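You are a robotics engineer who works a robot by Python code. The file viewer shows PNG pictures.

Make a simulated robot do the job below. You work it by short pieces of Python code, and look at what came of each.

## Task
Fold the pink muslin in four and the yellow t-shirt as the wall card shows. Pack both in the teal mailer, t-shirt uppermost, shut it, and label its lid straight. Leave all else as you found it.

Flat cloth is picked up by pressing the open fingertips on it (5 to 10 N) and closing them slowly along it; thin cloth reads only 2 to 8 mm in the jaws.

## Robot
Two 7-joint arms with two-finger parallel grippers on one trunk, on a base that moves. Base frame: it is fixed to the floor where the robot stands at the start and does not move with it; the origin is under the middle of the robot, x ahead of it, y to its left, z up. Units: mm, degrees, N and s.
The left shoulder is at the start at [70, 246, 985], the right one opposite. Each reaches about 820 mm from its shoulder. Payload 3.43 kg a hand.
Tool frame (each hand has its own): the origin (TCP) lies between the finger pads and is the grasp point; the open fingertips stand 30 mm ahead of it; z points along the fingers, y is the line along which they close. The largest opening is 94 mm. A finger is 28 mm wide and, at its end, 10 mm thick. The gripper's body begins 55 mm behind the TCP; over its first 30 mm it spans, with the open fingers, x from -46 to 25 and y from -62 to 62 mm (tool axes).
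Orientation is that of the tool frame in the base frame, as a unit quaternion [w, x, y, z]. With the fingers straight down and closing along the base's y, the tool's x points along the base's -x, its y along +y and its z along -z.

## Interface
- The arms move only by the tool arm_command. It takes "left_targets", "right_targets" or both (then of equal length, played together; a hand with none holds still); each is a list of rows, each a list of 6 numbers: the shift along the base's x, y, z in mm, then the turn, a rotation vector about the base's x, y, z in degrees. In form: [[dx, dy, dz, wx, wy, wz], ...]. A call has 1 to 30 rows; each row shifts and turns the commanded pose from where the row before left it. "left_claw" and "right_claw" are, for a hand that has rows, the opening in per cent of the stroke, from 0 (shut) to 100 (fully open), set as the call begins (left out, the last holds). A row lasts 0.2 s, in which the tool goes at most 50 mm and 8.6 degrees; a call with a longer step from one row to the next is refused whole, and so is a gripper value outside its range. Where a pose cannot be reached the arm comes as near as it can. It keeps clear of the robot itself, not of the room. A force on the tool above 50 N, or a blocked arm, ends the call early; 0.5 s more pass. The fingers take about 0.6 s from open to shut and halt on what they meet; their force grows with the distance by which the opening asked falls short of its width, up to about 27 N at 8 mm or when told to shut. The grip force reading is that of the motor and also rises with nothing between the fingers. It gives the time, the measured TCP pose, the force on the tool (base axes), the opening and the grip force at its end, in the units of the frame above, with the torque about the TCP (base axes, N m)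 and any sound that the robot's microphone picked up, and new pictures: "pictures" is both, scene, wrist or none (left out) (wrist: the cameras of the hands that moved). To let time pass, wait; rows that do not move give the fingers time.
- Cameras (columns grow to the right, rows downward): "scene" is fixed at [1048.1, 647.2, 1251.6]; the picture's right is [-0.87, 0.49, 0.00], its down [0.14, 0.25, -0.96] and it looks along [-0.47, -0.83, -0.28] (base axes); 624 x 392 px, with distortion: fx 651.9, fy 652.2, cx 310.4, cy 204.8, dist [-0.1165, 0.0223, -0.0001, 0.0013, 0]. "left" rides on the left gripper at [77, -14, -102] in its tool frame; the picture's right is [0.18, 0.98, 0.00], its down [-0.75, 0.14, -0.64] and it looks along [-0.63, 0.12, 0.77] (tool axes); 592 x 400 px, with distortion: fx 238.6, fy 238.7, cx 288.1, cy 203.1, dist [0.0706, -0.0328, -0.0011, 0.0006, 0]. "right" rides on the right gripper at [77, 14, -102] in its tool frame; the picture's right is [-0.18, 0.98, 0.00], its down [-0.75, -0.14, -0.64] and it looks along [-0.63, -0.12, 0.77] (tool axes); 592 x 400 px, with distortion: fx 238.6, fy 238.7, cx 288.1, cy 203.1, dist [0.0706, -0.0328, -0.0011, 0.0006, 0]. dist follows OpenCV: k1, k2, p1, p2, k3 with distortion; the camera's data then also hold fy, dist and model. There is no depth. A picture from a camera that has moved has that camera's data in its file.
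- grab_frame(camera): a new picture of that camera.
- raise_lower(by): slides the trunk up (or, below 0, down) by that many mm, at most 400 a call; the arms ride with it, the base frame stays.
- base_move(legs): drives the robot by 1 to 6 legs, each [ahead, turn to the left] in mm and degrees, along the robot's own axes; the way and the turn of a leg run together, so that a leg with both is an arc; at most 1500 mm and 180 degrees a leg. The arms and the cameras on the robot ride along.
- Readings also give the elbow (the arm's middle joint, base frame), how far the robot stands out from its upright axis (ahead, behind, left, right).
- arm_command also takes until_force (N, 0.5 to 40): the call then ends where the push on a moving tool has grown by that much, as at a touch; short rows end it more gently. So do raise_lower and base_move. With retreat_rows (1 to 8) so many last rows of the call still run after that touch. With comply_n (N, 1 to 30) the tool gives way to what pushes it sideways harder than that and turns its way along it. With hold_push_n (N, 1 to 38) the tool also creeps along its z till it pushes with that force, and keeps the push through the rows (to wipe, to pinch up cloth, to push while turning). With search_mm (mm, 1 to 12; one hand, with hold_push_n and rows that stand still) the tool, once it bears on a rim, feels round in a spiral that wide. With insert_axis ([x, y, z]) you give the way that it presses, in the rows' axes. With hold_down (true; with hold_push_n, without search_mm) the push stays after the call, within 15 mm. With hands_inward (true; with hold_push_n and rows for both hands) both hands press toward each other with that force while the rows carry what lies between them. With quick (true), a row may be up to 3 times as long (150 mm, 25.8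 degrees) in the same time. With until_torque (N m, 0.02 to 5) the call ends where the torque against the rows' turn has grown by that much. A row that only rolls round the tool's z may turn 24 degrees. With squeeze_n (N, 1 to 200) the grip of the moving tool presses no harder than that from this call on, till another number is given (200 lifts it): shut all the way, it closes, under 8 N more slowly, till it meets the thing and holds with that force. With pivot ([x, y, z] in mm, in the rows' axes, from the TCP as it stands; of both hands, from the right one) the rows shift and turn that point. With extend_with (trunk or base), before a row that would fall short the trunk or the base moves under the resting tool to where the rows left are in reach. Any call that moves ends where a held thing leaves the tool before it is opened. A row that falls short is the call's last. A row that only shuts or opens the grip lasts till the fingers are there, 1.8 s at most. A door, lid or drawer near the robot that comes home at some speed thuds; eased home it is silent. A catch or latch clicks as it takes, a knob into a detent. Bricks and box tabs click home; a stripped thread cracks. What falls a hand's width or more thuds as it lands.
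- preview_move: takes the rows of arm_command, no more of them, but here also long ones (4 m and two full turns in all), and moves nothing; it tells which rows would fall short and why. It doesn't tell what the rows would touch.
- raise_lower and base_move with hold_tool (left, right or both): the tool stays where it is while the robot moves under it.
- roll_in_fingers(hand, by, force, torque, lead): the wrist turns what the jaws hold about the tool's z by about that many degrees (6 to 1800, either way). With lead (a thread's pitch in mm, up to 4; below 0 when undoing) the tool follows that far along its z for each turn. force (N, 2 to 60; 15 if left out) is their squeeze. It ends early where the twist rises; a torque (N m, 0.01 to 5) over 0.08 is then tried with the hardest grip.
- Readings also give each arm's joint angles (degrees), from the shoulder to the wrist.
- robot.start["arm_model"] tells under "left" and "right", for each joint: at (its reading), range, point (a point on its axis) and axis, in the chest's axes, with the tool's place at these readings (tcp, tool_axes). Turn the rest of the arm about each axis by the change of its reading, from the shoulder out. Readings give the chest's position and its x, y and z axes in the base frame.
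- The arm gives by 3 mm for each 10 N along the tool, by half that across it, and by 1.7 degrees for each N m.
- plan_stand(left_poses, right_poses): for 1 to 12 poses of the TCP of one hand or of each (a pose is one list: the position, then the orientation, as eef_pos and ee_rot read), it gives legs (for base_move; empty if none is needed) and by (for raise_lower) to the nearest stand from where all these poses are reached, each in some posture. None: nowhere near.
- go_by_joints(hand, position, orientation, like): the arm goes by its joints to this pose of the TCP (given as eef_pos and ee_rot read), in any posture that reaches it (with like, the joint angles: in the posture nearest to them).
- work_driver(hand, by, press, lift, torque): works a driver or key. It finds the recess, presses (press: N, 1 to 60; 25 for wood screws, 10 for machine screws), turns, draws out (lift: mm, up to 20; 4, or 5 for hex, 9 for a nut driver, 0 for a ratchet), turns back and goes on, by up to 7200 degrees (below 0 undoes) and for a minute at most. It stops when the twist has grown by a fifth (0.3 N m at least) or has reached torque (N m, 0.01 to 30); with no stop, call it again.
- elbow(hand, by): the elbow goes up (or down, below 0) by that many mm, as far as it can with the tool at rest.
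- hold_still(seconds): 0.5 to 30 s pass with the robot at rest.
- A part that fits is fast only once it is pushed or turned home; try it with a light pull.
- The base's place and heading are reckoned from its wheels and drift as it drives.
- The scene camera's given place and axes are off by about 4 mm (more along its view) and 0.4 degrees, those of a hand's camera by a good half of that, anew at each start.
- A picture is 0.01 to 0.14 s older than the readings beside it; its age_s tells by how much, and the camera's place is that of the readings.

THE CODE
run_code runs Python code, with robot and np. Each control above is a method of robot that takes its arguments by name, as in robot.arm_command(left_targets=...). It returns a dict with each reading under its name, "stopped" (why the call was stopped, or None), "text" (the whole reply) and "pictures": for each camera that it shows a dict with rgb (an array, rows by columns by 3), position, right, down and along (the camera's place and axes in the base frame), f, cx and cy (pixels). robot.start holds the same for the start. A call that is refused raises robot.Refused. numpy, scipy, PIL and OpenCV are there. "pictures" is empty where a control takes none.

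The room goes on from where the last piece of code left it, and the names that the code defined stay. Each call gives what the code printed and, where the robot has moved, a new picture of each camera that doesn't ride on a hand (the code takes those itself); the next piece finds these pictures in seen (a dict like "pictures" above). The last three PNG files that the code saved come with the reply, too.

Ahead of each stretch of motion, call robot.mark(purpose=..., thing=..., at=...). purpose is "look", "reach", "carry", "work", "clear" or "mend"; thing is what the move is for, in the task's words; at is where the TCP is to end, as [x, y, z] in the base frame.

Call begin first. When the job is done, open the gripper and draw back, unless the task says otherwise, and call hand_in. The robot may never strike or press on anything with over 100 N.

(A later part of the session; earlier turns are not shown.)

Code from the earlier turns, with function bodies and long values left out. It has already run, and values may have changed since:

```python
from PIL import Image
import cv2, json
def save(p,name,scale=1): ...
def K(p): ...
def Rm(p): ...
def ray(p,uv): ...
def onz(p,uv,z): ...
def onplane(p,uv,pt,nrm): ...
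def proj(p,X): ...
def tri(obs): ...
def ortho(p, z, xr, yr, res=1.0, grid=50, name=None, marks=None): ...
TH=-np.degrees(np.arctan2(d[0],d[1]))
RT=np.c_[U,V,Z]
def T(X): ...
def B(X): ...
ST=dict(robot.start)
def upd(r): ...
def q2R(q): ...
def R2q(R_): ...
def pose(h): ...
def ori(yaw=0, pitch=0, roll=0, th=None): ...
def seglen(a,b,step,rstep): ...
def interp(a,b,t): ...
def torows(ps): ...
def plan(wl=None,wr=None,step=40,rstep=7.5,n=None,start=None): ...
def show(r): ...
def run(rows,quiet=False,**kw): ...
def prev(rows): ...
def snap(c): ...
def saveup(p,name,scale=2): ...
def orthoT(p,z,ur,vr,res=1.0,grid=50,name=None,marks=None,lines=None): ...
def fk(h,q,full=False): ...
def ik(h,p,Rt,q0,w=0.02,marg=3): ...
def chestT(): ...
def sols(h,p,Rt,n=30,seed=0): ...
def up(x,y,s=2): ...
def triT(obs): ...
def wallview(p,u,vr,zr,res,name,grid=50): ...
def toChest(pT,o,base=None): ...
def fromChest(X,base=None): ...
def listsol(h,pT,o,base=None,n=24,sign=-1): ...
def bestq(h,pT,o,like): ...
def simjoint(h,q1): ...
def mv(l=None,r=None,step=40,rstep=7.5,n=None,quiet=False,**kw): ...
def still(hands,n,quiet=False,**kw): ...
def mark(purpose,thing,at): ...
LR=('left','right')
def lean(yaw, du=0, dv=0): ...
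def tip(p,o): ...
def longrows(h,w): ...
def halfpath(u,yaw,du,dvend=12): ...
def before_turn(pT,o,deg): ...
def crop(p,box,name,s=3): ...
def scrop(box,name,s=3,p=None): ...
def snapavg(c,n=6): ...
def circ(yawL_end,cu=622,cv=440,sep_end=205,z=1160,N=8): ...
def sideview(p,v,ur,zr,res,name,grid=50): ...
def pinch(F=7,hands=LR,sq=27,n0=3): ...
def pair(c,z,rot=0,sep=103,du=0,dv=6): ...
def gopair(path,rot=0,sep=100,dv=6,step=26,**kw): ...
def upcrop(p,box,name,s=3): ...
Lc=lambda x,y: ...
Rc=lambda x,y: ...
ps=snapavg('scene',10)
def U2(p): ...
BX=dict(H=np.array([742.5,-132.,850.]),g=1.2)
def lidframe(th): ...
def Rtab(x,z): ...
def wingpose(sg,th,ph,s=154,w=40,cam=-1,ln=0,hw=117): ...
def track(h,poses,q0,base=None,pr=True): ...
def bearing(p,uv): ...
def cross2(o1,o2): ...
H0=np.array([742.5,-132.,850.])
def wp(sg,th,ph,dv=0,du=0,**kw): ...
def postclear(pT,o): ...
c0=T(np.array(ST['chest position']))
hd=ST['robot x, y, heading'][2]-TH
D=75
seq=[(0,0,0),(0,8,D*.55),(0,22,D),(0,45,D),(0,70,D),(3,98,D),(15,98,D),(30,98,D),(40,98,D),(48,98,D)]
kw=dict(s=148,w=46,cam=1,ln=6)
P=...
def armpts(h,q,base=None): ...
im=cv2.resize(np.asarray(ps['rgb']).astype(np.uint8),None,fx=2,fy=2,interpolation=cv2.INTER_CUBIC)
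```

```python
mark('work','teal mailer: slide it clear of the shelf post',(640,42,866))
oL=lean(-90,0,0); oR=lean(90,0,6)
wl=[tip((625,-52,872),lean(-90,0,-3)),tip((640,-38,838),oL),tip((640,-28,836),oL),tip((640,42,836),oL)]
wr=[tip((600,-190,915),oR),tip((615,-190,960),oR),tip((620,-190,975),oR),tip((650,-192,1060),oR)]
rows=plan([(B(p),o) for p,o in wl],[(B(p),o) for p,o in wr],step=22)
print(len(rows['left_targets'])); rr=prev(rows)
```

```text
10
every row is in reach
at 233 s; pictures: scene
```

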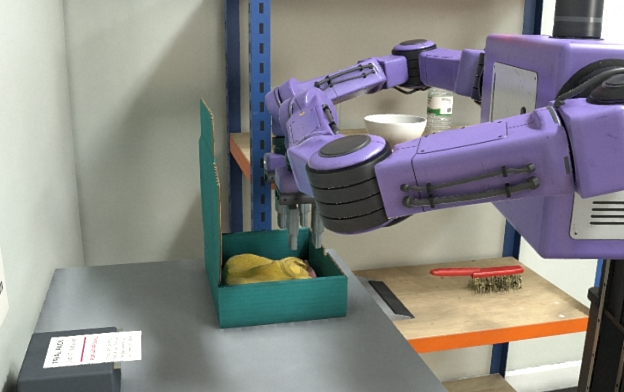

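```python
r=run(rows,left_claw=66)
pl=snapavg('left',4); pr=snapavg('right',4); ps=snapavg('scene',4)
saveup(pl,'l.png'); saveup(pr,'r.png')
```

```text
t=235.6 stopped=None
 left T[639.5  41.6 865.6] z[ 0.  0. -1.] y[ 1. -0.  0.] F[-0.4 -0.   1.1] w61.9 g0.1 J[  71   14   94   96  -72 -111   40]
 right T[ 650.  -195.  1090.1] z[-0.    0.1  -0.99] y[-1.  0.  0.] F[-0.4  0.7 -0.2] w29.8 g0.1 J[ 116   60   78  102  -30 -118  -21] 
 left joints allow a turn about the tool's z of: [220.0, -180.0] | right joints allow a turn about the tool's z of: [270.0, -180.0]
at 236 s; pictures: scene, l.png, r.png
```

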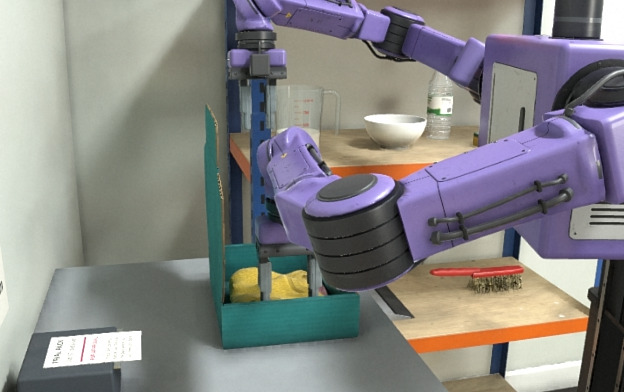

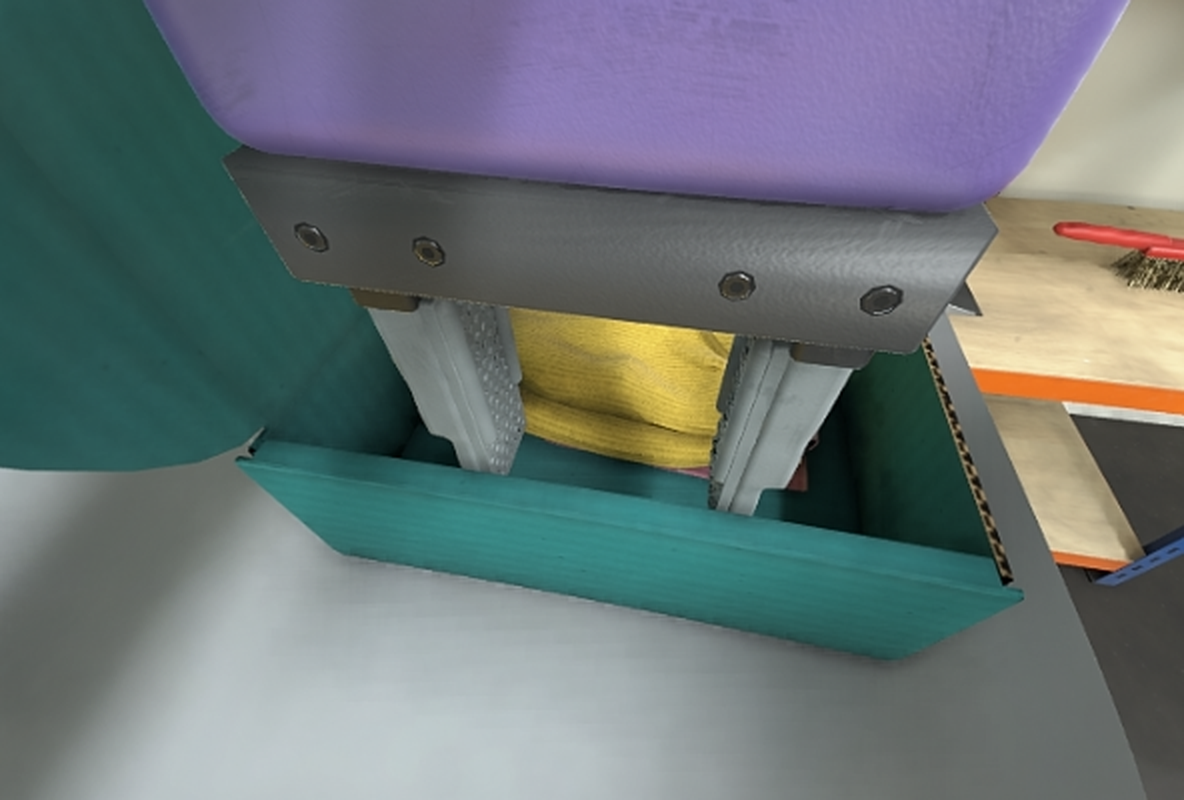

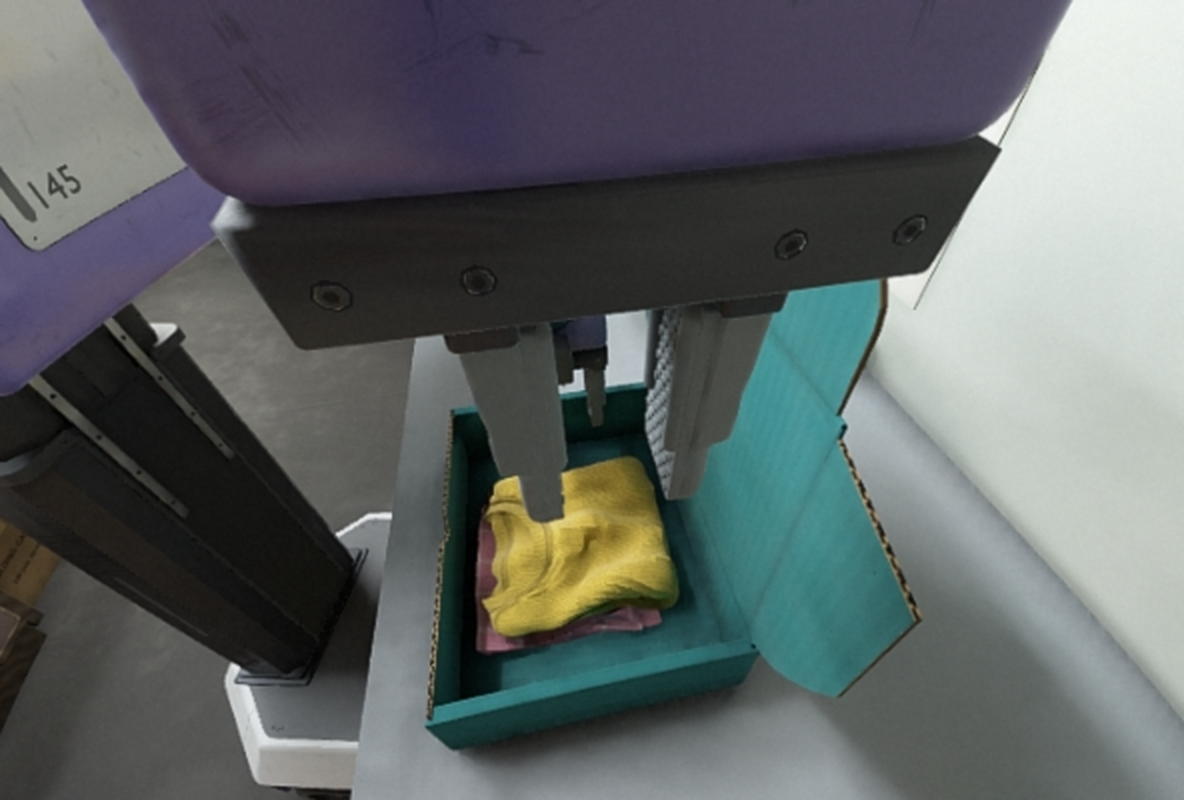

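```python
a=orthoT(pl,849,(520,770),(-20,110),0.33,20); b=orthoT(pr,849,(520,770),(-230,100),0.33,20)
Image.fromarray(np.hstack([a,b])).save('a.png')
for n,uv in[('wing tip top',(919,621)),('wing root top',(843,440)),('lid corner',(843,428)),('flap root',(838,413)),('wing low',(838,697)),('hinge R',(752,646)),('flap corner',(886,300))]:
    print(n,[T(onplane(pr,up(*uv),B([u,0,0]),B([1,0,0])-B([0,0,0]))).round(1) for u in(742,746)])
upcrop(pr,(700,260,980,720),'b.png',2.4)
```

```text
wing tip top [array([ 742. , -238.4, 1018.3]), array([ 746. , -236.8, 1012.1])]
wing root top [array([ 742. , -181. , 1040.8]), array([ 746. , -177.2, 1035.5])]
lid corner [array([ 742. , -178.6, 1044.9]), array([ 746. , -174.7, 1039.7])]
flap root [array([ 742. , -173.4, 1047.7]), array([ 746. , -169.3, 1042.7])]
wing low [array([ 742. , -238.5,  933.6]), array([ 746. , -236.9,  924.3])]
hinge R [array([ 742. , -187.4,  842.6]), array([ 746. , -183.9,  829.9])]
flap corner [array([ 742. , -171.6, 1096.7]), array([ 746. , -167.5, 1093.5])]
at 236 s; pictures: a.png, b.png
```

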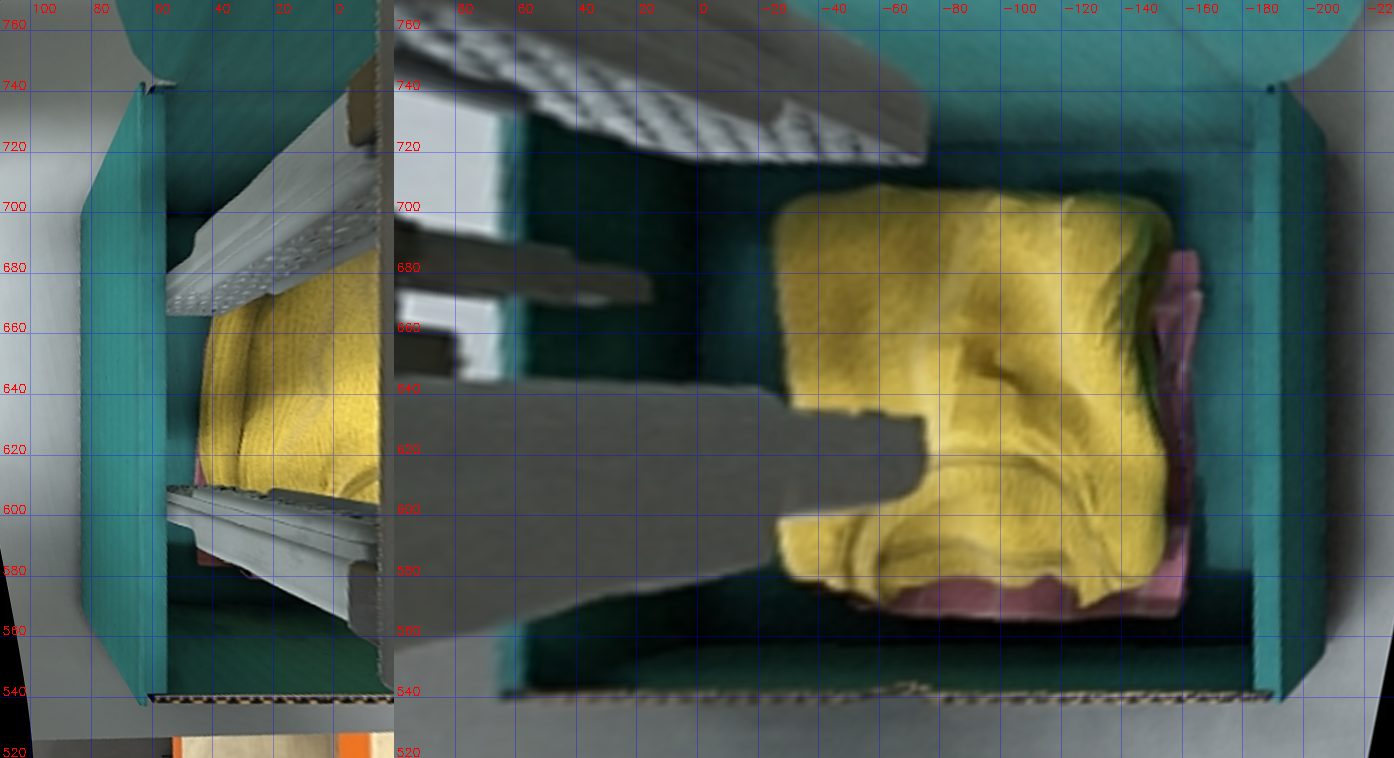

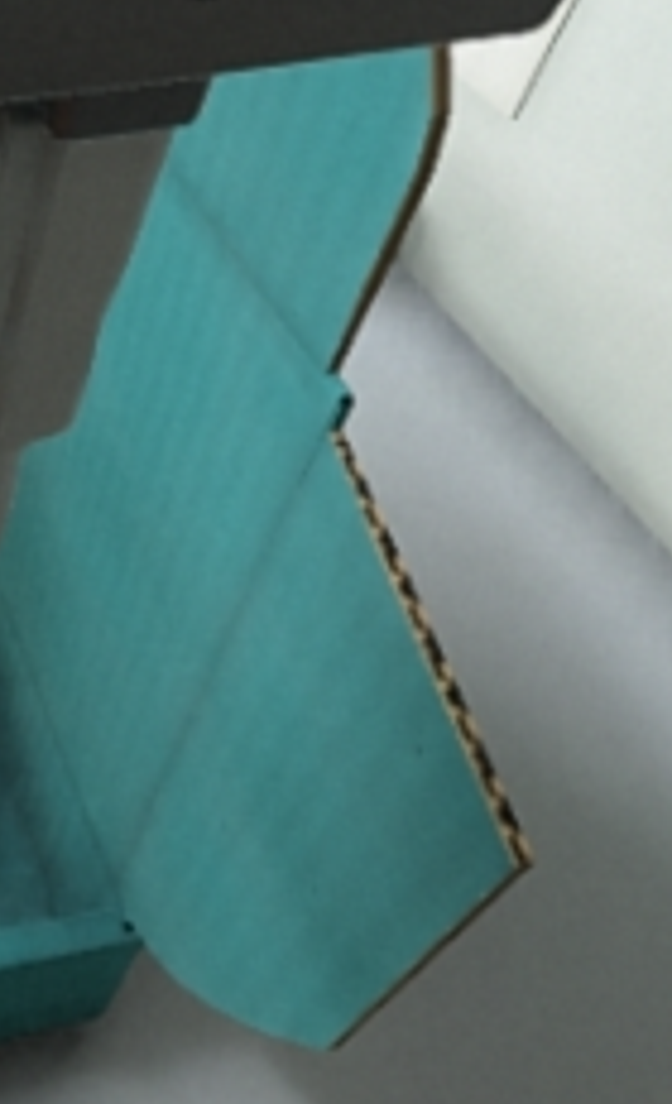

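```python
H0=np.array([742.5,-64.,850.]); BX['H']=H0.copy(); BX['g']=0.
WK=dict(s=146,w=42,cam=1,ln=14,hw=116.5)
def backoff(P,d): 
    p,o=P; return (p-d*(RT.T@o.as_matrix()[:,2]),o)
gL=wingpose(1,0,0,**WK); gR=wingpose(-1,0,0,**WK); print(gL[0],gR[0])
mark('reach','teal mailer: side wings of the lid',gL[0])
wl=[tip((640,42,885),lean(-90,0,-2)),tip((662,80,985),lean(-90,0,-9)),tip((690,102,1040),lean(-90,0,-13)),backoff(gL,46),gL]
wr=[tip((655,-194,1060),lean(90,0,7)),tip((675,-205,1056),lean(90,0,9)),tip((705,-222,1050),lean(90,0,12)),backoff(gR,46),gR]
rows=plan([(B(p),o) for p,o in wl],[(B(p),o) for p,o in wr],step=32)
print([round(postclear(*p)) for p in wr],[round(postclear(*wingpose(-1,0,p,**WK))) for p in range(0,120,15)])
rr=prev(rows)
if 'every row' in rr['text']:
    r=run(rows,left_claw=32,right_claw=32)
    pl=snapavg('left',4); pr=snapavg('right',4)
    saveup(pl,'l.png'); saveup(pr,'r.png')
```

```text
[ 742.5         101.75765687 1025.10887179] [ 742.5        -229.75765687 1025.10887179]
[44, 28, 22, 60, 60] [60, 17, 20, 29, 64, 103, 124, 143]
every row is in reach
t=238.6 stopped=None
 left T[ 743.2  101.9 1025.1] z[-0.01 -0.24 -0.97] y[ 1.   -0.   -0.01] F[-1.3 -0.4  0.8] w29.8 g0.1 J[  79   29  112   96  -56 -115   26]
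 right T[ 742.4 -229.6 1025.6] z[ 0.01  0.24 -0.97] y[-1.   -0.   -0.01] F[0.2 0.6 0.1] w29.8 g0.0 J[ 102   48   81   75  -34 -108  -43] 
 left joints allow a turn about the tool's z of: [220.0, -230.0] | right joints allow a turn about the tool's z of: [270.0, -160.0]
at 239 s; pictures: scene, l.png, r.png
```

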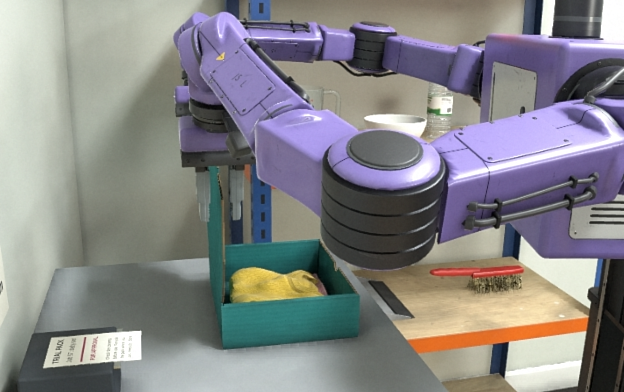

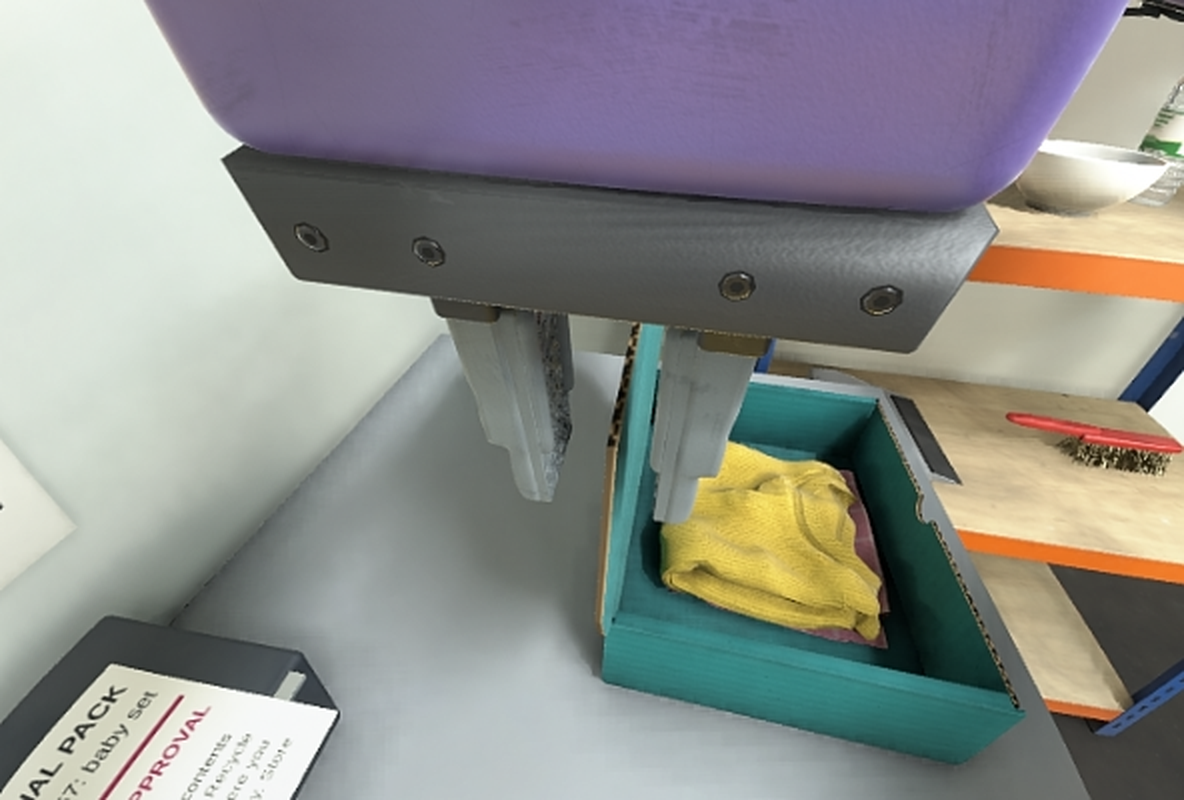

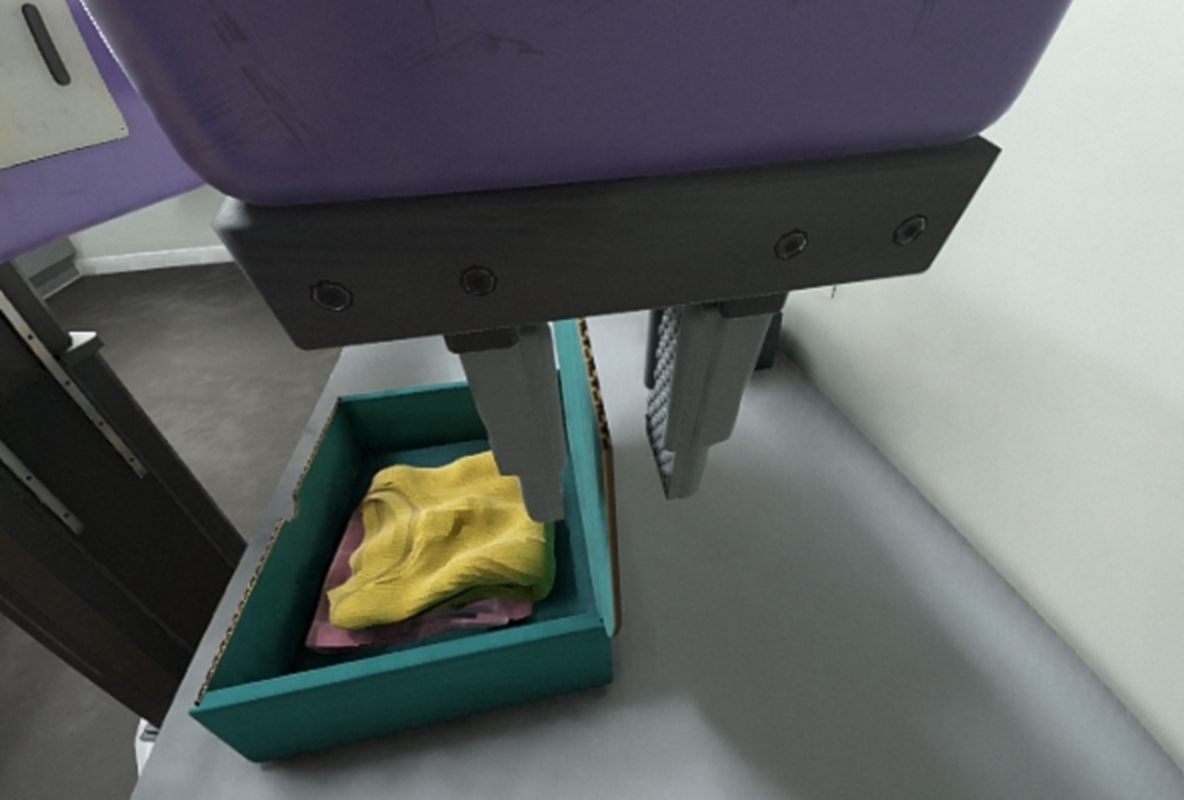

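```python
def showT():
    print('  torque L',T(np.array(ST['left_wrist_torque'])*100)/100,'R',T(np.array(ST['right_wrist_torque'])*100)/100)
showT()
r=still(LR,2,left_claw=1,right_claw=1); showT()
mark('work','teal mailer: fold the side wings in',wingpose(1,0,112,**WK)[0])
def wings(seq,**kw):
    P=[[wingpose(sg,t,p,**WK) for t,p in seq] for sg in(1,-1)]
    rows={h+'_targets':torows([pose(h)]+[(B(p),o) for p,o in P[i]]) for i,h in enumerate(LR)}
    rr=robot.preview_move(**rows)
    if 'every row' not in rr['text']: print(rr['text']); return None
    return run(rows,**kw)
r=wings([(0,p) for p in np.arange(7.5,53,7.5)]); showT()
pl=snapavg('left',3); pr=snapavg('right',3)
saveup(pl,'l.png'); saveup(pr,'r.png')
```

```text
torque L [ 0.051 -0.141  0.06 ] R [-0.065  0.044  0.01 ]
t=239.4 stopped=None
 left T[ 743.1  101.7 1024.8] z[-0.   -0.24 -0.97] y[ 1. -0. -0.] F[-0.9  0.6  0.4] w6.5 g27.5 J[  79   29  112   97  -57 -115   26]
 right T[ 742.6 -230.  1025.3] z[ 0.01  0.24 -0.97] y[-1.    0.   -0.01] F[ 0.6  0.1 -0.1] w6.5 g27.1 J[ 102   48   81   75  -34 -108  -43] 
 left joints allow a turn about the tool's z of: [220.0, -230.0] | right joints allow a turn about the tool's z of: [270.0, -160.0]
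  torque L [-0.008 -0.044 -0.01 ] R [-0.077  0.051 -0.03 ]
t=241.4 stopped=None
 left T[ 703.6   83.  1024.8] z[ 0.19 -0.15 -0.97] y[ 0.61  0.79 -0.  ] F[-0.7  1.6  0.5] w6.5 g27.2 J[  91   28   98  106  -63 -109   89]
 right T[ 703.5 -211.  1025.5] z[ 0.19  0.15 -0.97] y[-0.61  0.79  0.  ] F[-0.7 -2.4  2.8] w6.6 g27.0 J[111  60  73  99 -49 -92  13] 
 left joints allow a turn about the tool's z of: [280.0, -160.0] | right joints allow a turn about the tool's z of: [240.0, -190.0]
  torque L [-0.192 -0.201 -0.13 ] R [-0.096  0.045  0.09 ]
at 241 s; pictures: scene, l.png, r.png
```

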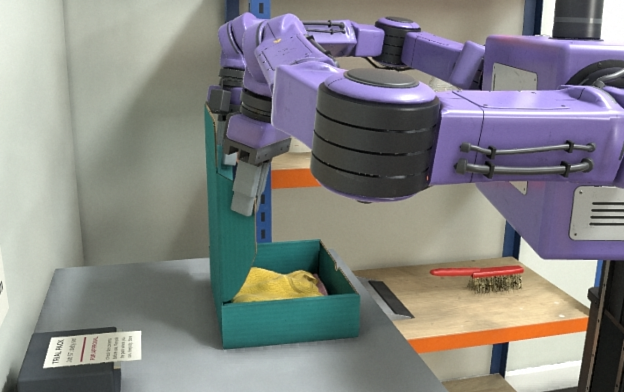

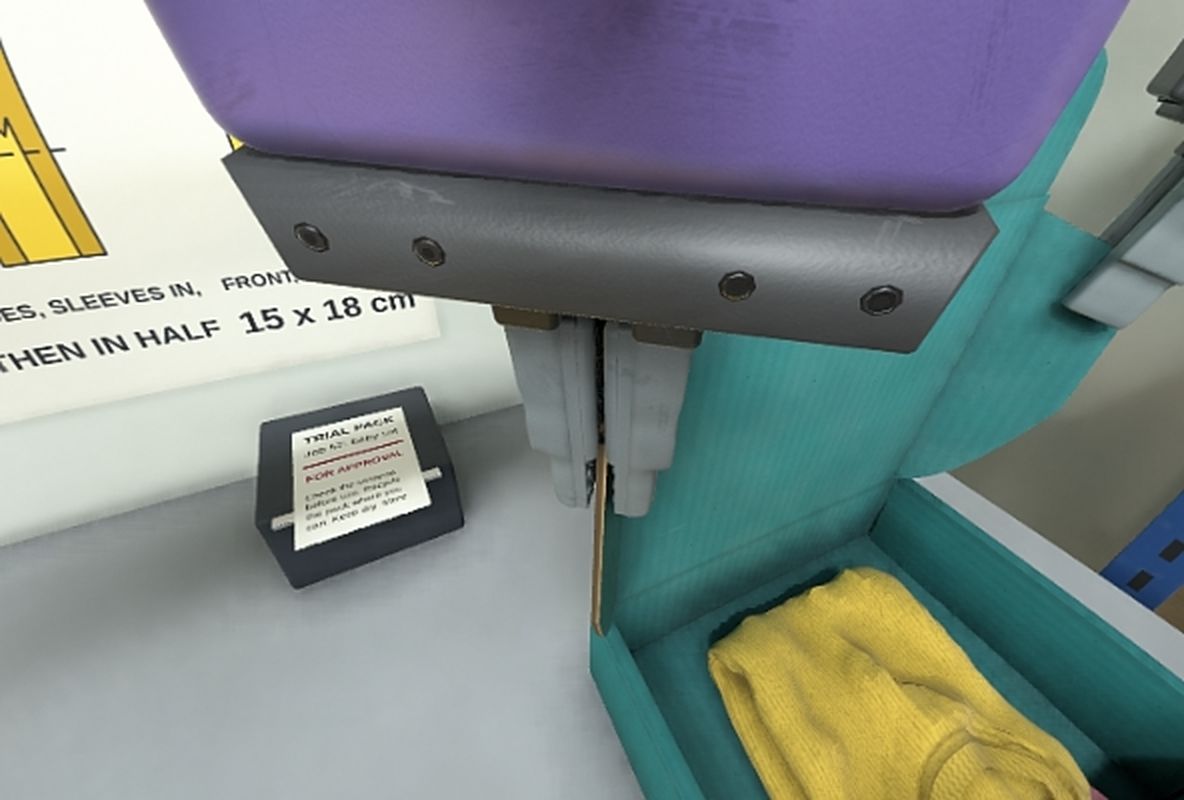

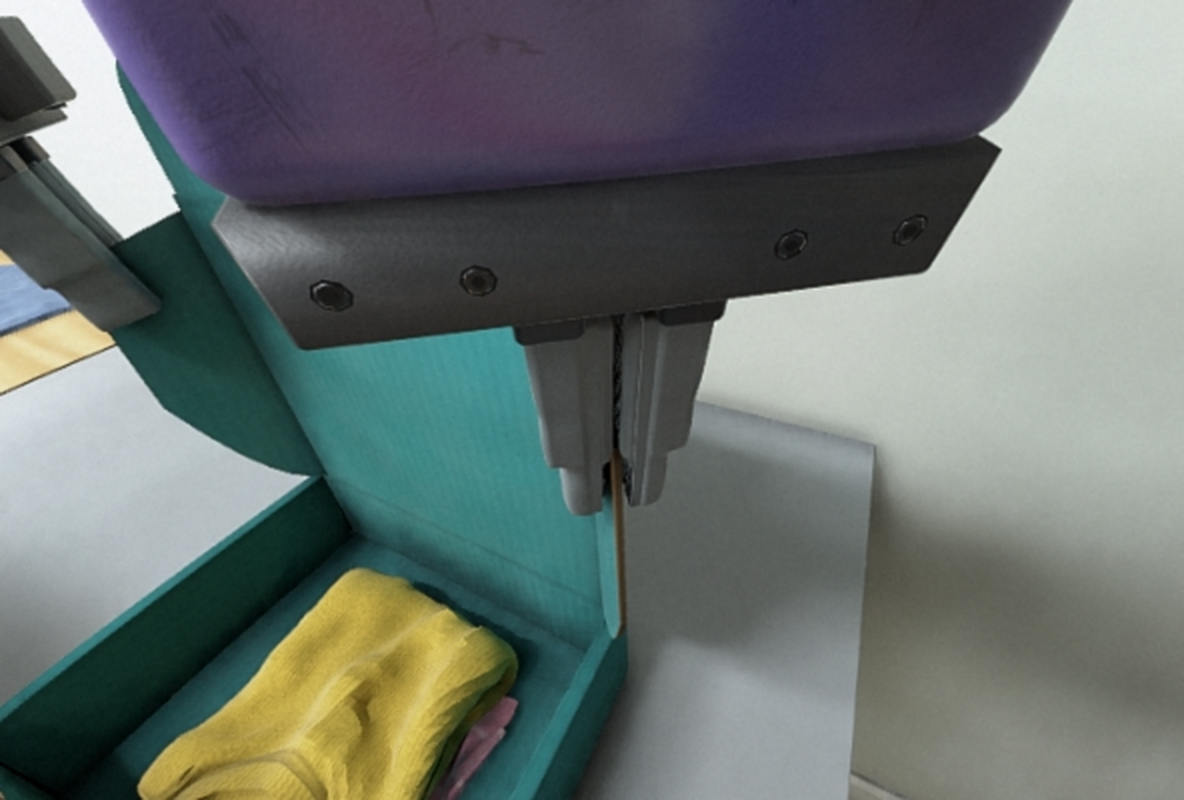

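```python
r=wings([(0,p) for p in np.arange(60,113,7.5)]); showT()
pl0=snapavg('left',3); pr0=snapavg('right',3)
saveup(pl0,'l.png'); saveup(pr0,'r.png')
```

```text
t=243.8 stopped=None
 left T[ 696.8   33.8 1025.6] z[ 0.23  0.09 -0.97] y[-0.39  0.92 -0.  ] F[-0.8  3.4  1.7] w6.5 g26.3 J[ 107    9   82   90  -50 -111  151]
 right T[ 696.7 -161.8 1025.2] z[ 0.23 -0.1  -0.97] y[ 0.39  0.92 -0.  ] F[-1.2 -3.8  0.4] w6.5 g26.7 J[122  52  62 109 -59 -90  90] 
 left joints allow a turn about the tool's z of: [350.0, -60.0] | right joints allow a turn about the tool's z of: [160.0, -270.0]
  torque L [-0.065 -0.029  0.05 ] R [ 0.009 -0.174  0.   ]
at 244 s; pictures: scene, l.png, r.png
```

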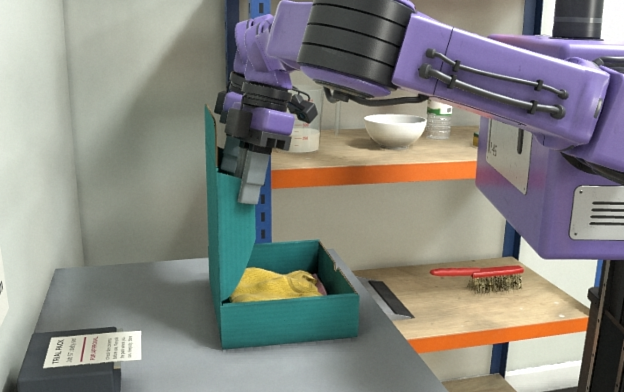

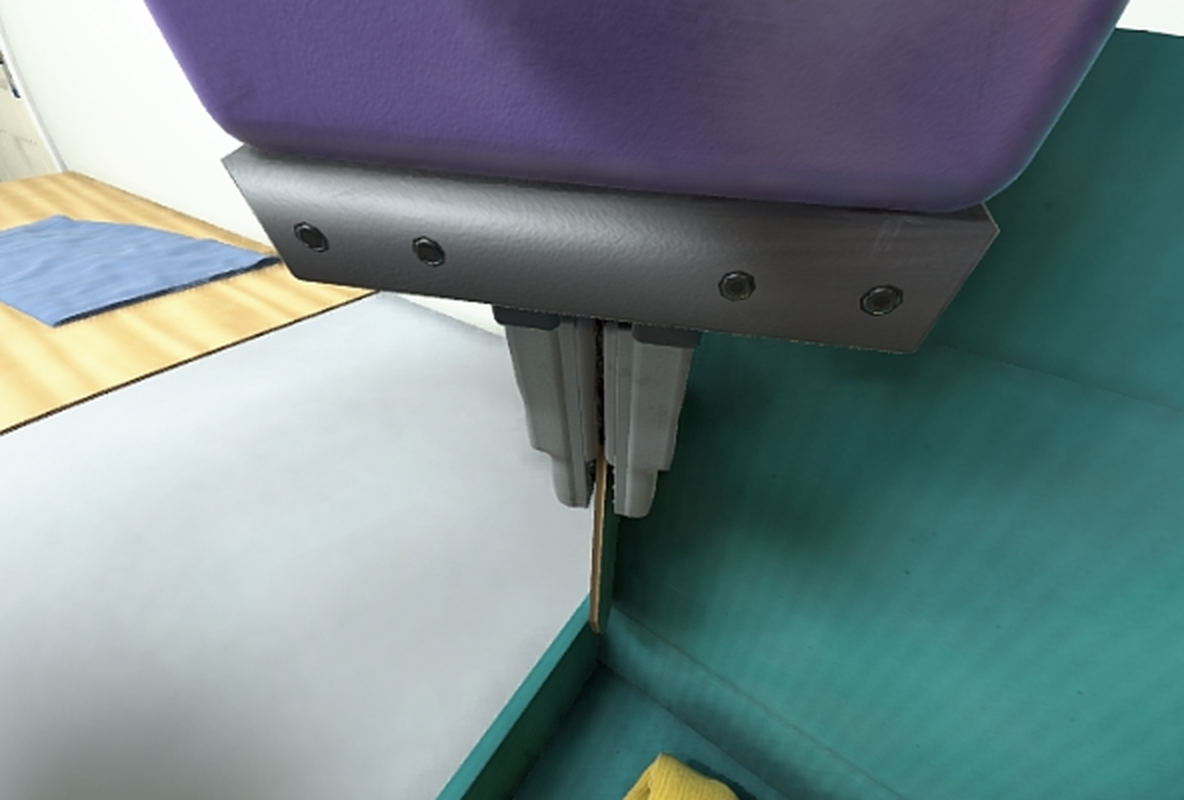

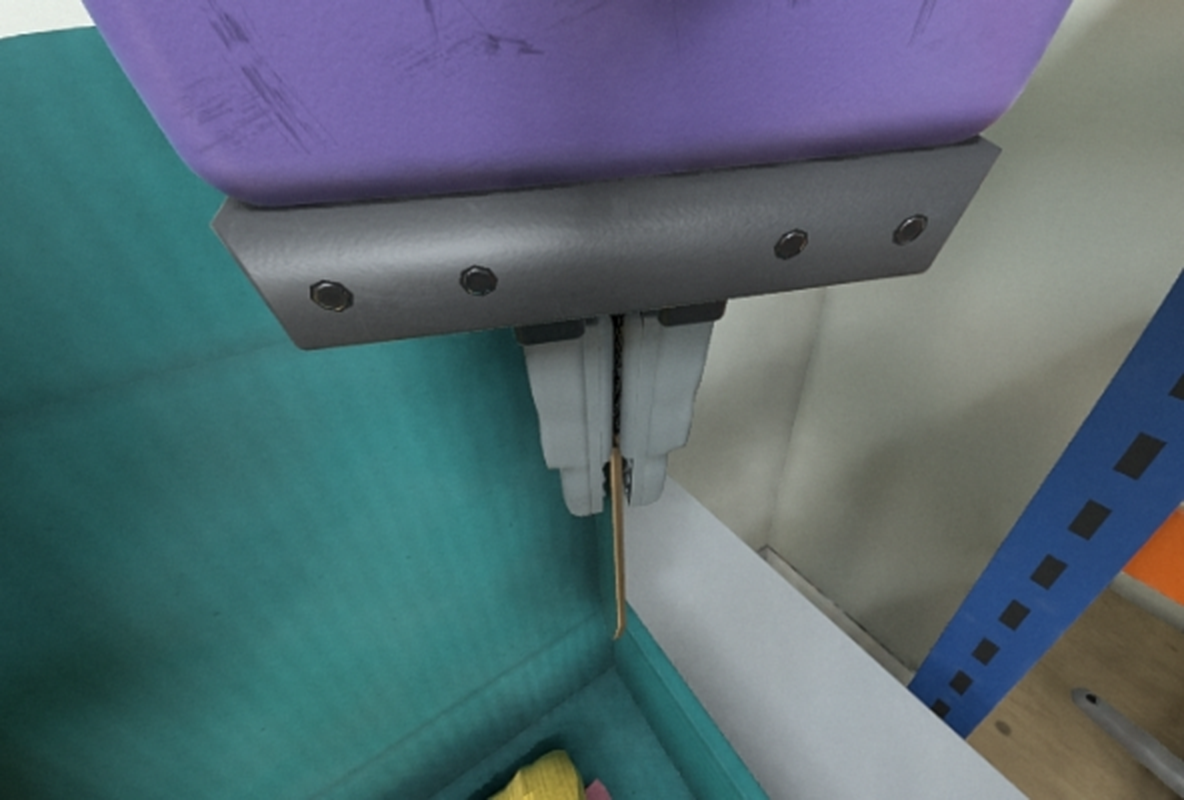

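```python
mark('clear','teal mailer: side wings',T(pose('left')[0]))
r=still(LR,2,left_claw=60,right_claw=60); showT()
pl=snapavg('left',3); pr=snapavg('right',3)
saveup(pl,'l.png'); saveup(pr,'r.png')
```

```text
t=244.7 stopped=None
 left T[ 697.    33.5 1025.8] z[ 0.23  0.1  -0.97] y[-0.39  0.92 -0.  ] F[-0.9  1.   1.7] w56.3 g0.3 J[ 107    9   82   90  -50 -111  151]
 right T[ 696.9 -161.4 1024.8] z[ 0.23 -0.1  -0.97] y[ 0.39  0.92 -0.  ] F[-0.9 -1.1 -0.9] w57.0 g0.4 J[122  52  62 109 -59 -90  90] 
 left joints allow a turn about the tool's z of: [350.0, -60.0] | right joints allow a turn about the tool's z of: [160.0, -270.0]
  torque L [-0.015 -0.056 -0.02 ] R [-0.004 -0.168  0.06 ]
at 245 s; pictures: scene, l.png, r.png
```

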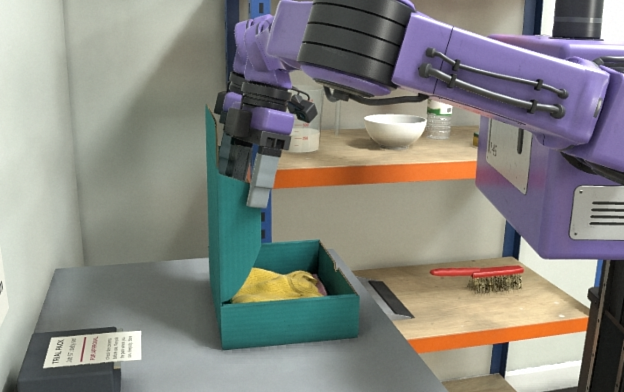

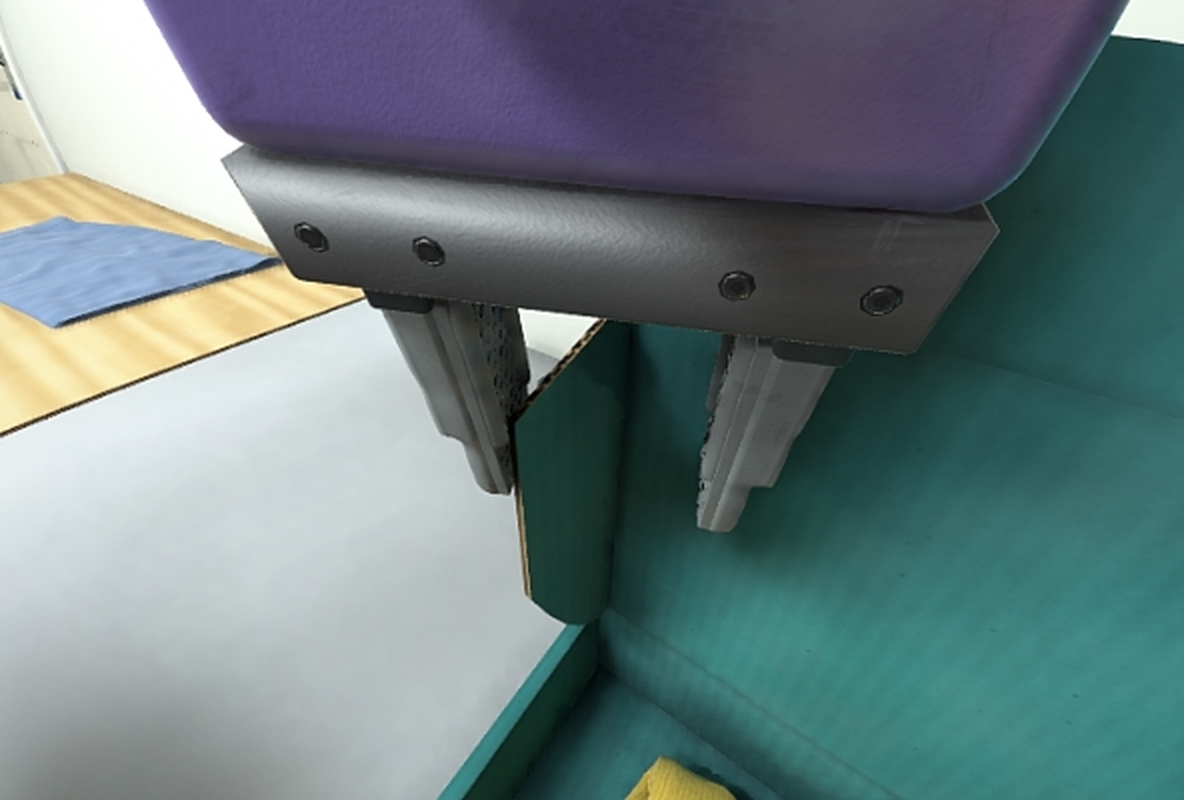

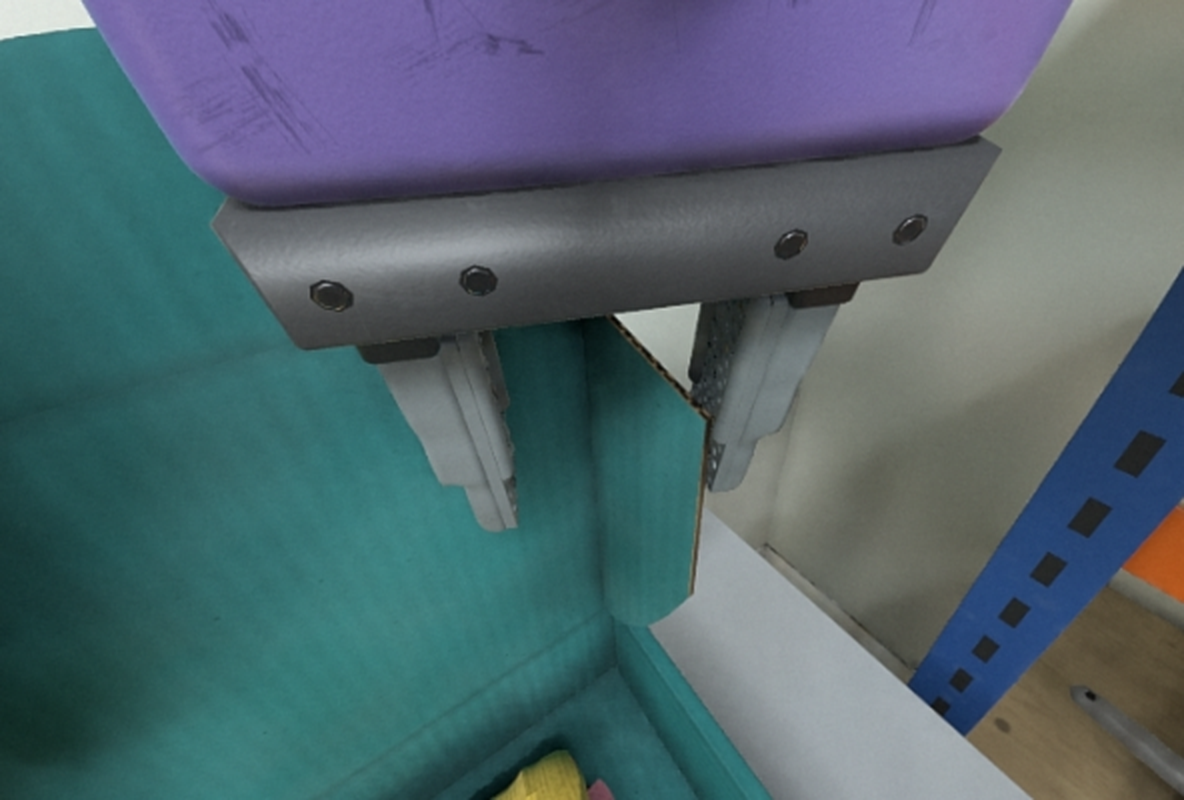

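```python
def intool(h,p,uv,ax,val):
    P,o=pose(h); M=o.as_matrix(); X=onplane(p,uv,P+val*M[:,ax],M[:,ax]); return (M.T@(X-P)).round(1)
def drawwing(p,sg,th,ph,im,col):
    es,ev,en=lidframe(th); a=np.radians(ph); ew=sg*np.cos(a)*ev+np.sin(a)*en
    prof=[(0,2),(10,4),(20,12),(30,27),(40,45),(50,65),(58,85),(58,168.5),(0,191),(0,2)]
    X=np.array([BX['H']+sg*116.5*ev+w*ew+s*es for w,s in prof]); uv=proj(p,B(X)); uv=(np.array([591,399])-uv)*2+0.5
    cv2.polylines(im,[uv.round().astype(np.int32)],False,col,1,cv2.LINE_AA)
def big(p): return np.ascontiguousarray(cv2.resize(U2(p),None,fx=2,fy=2,interpolation=cv2.INTER_CUBIC))
out=[]
for p,p0,sg in((pl,pl0,1),(pr,pr0,-1)):
    a=big(p0); drawwing(p0,sg,0,112.5,a,(255,0,0)); b=big(p); drawwing(p,sg,0,86,b,(255,0,0)); 
    out.append(np.hstack([a[280:680,450:780],b[280:680,450:780]]))
Image.fromarray(cv2.resize(np.vstack(out),None,fx=1.6,fy=1.6,interpolation=cv2.INTER_CUBIC)).save('a.png')
```

```text
at 245 s; pictures: a.png
```

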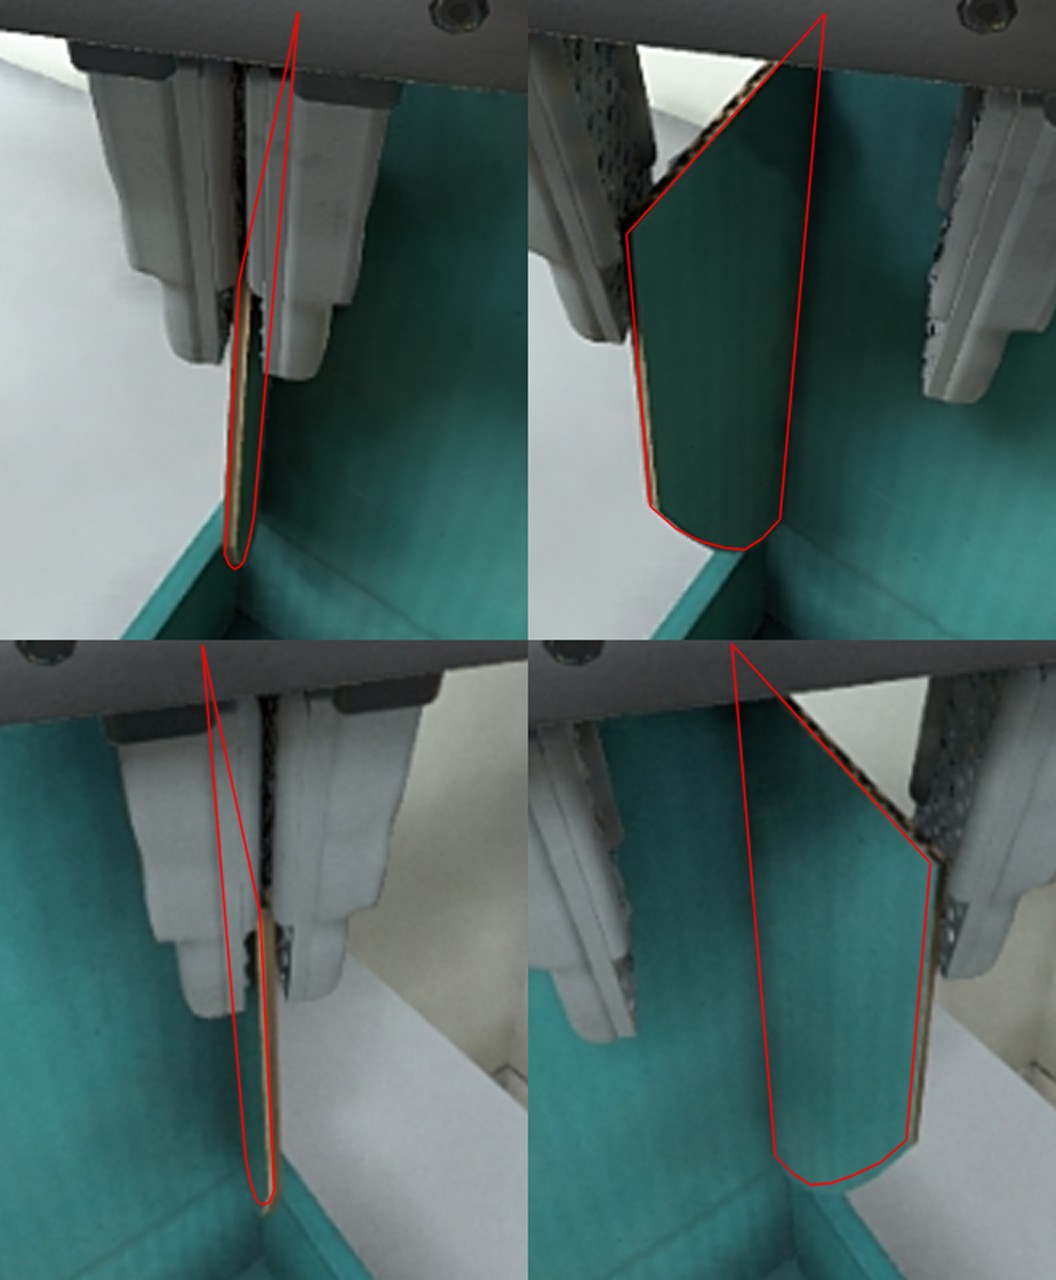

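```python
r=still(LR,2,left_claw=92,right_claw=92); showT()
pl=snapavg('left',3); pr=snapavg('right',3)
out=[]
for p,sg in((pl,1),(pr,-1)):
    b=big(p); 
    for ph,c in((69,(255,0,0)),(78,(255,255,0))): drawwing(p,sg,0,ph,b,c)
    out.append(b[280:680,380:850])
Image.fromarray(cv2.resize(np.hstack(out),None,fx=1.4,fy=1.4,interpolation=cv2.INTER_CUBIC)).save('a.png')
```

```text
t=245.9 stopped=None
 left T[ 697.    33.4 1025.7] z[ 0.23  0.1  -0.97] y[-0.39  0.92 -0.  ] F[-0.2  0.4  1.4] w86.2 g0.3 J[ 107    9   82   90  -50 -111  151]
 right T[ 697.1 -161.6 1024.6] z[ 0.23 -0.1  -0.97] y[ 0.39  0.92 -0.  ] F[-0.6 -1.  -1.2] w86.0 g0.2 J[122  52  62 109 -59 -90  90] 
 left joints allow a turn about the tool's z of: [350.0, -60.0] | right joints allow a turn about the tool's z of: [160.0, -270.0]
  torque L [-0.029 -0.008  0.   ] R [ 0.014 -0.121  0.05 ]
at 246 s; pictures: scene, a.png
```

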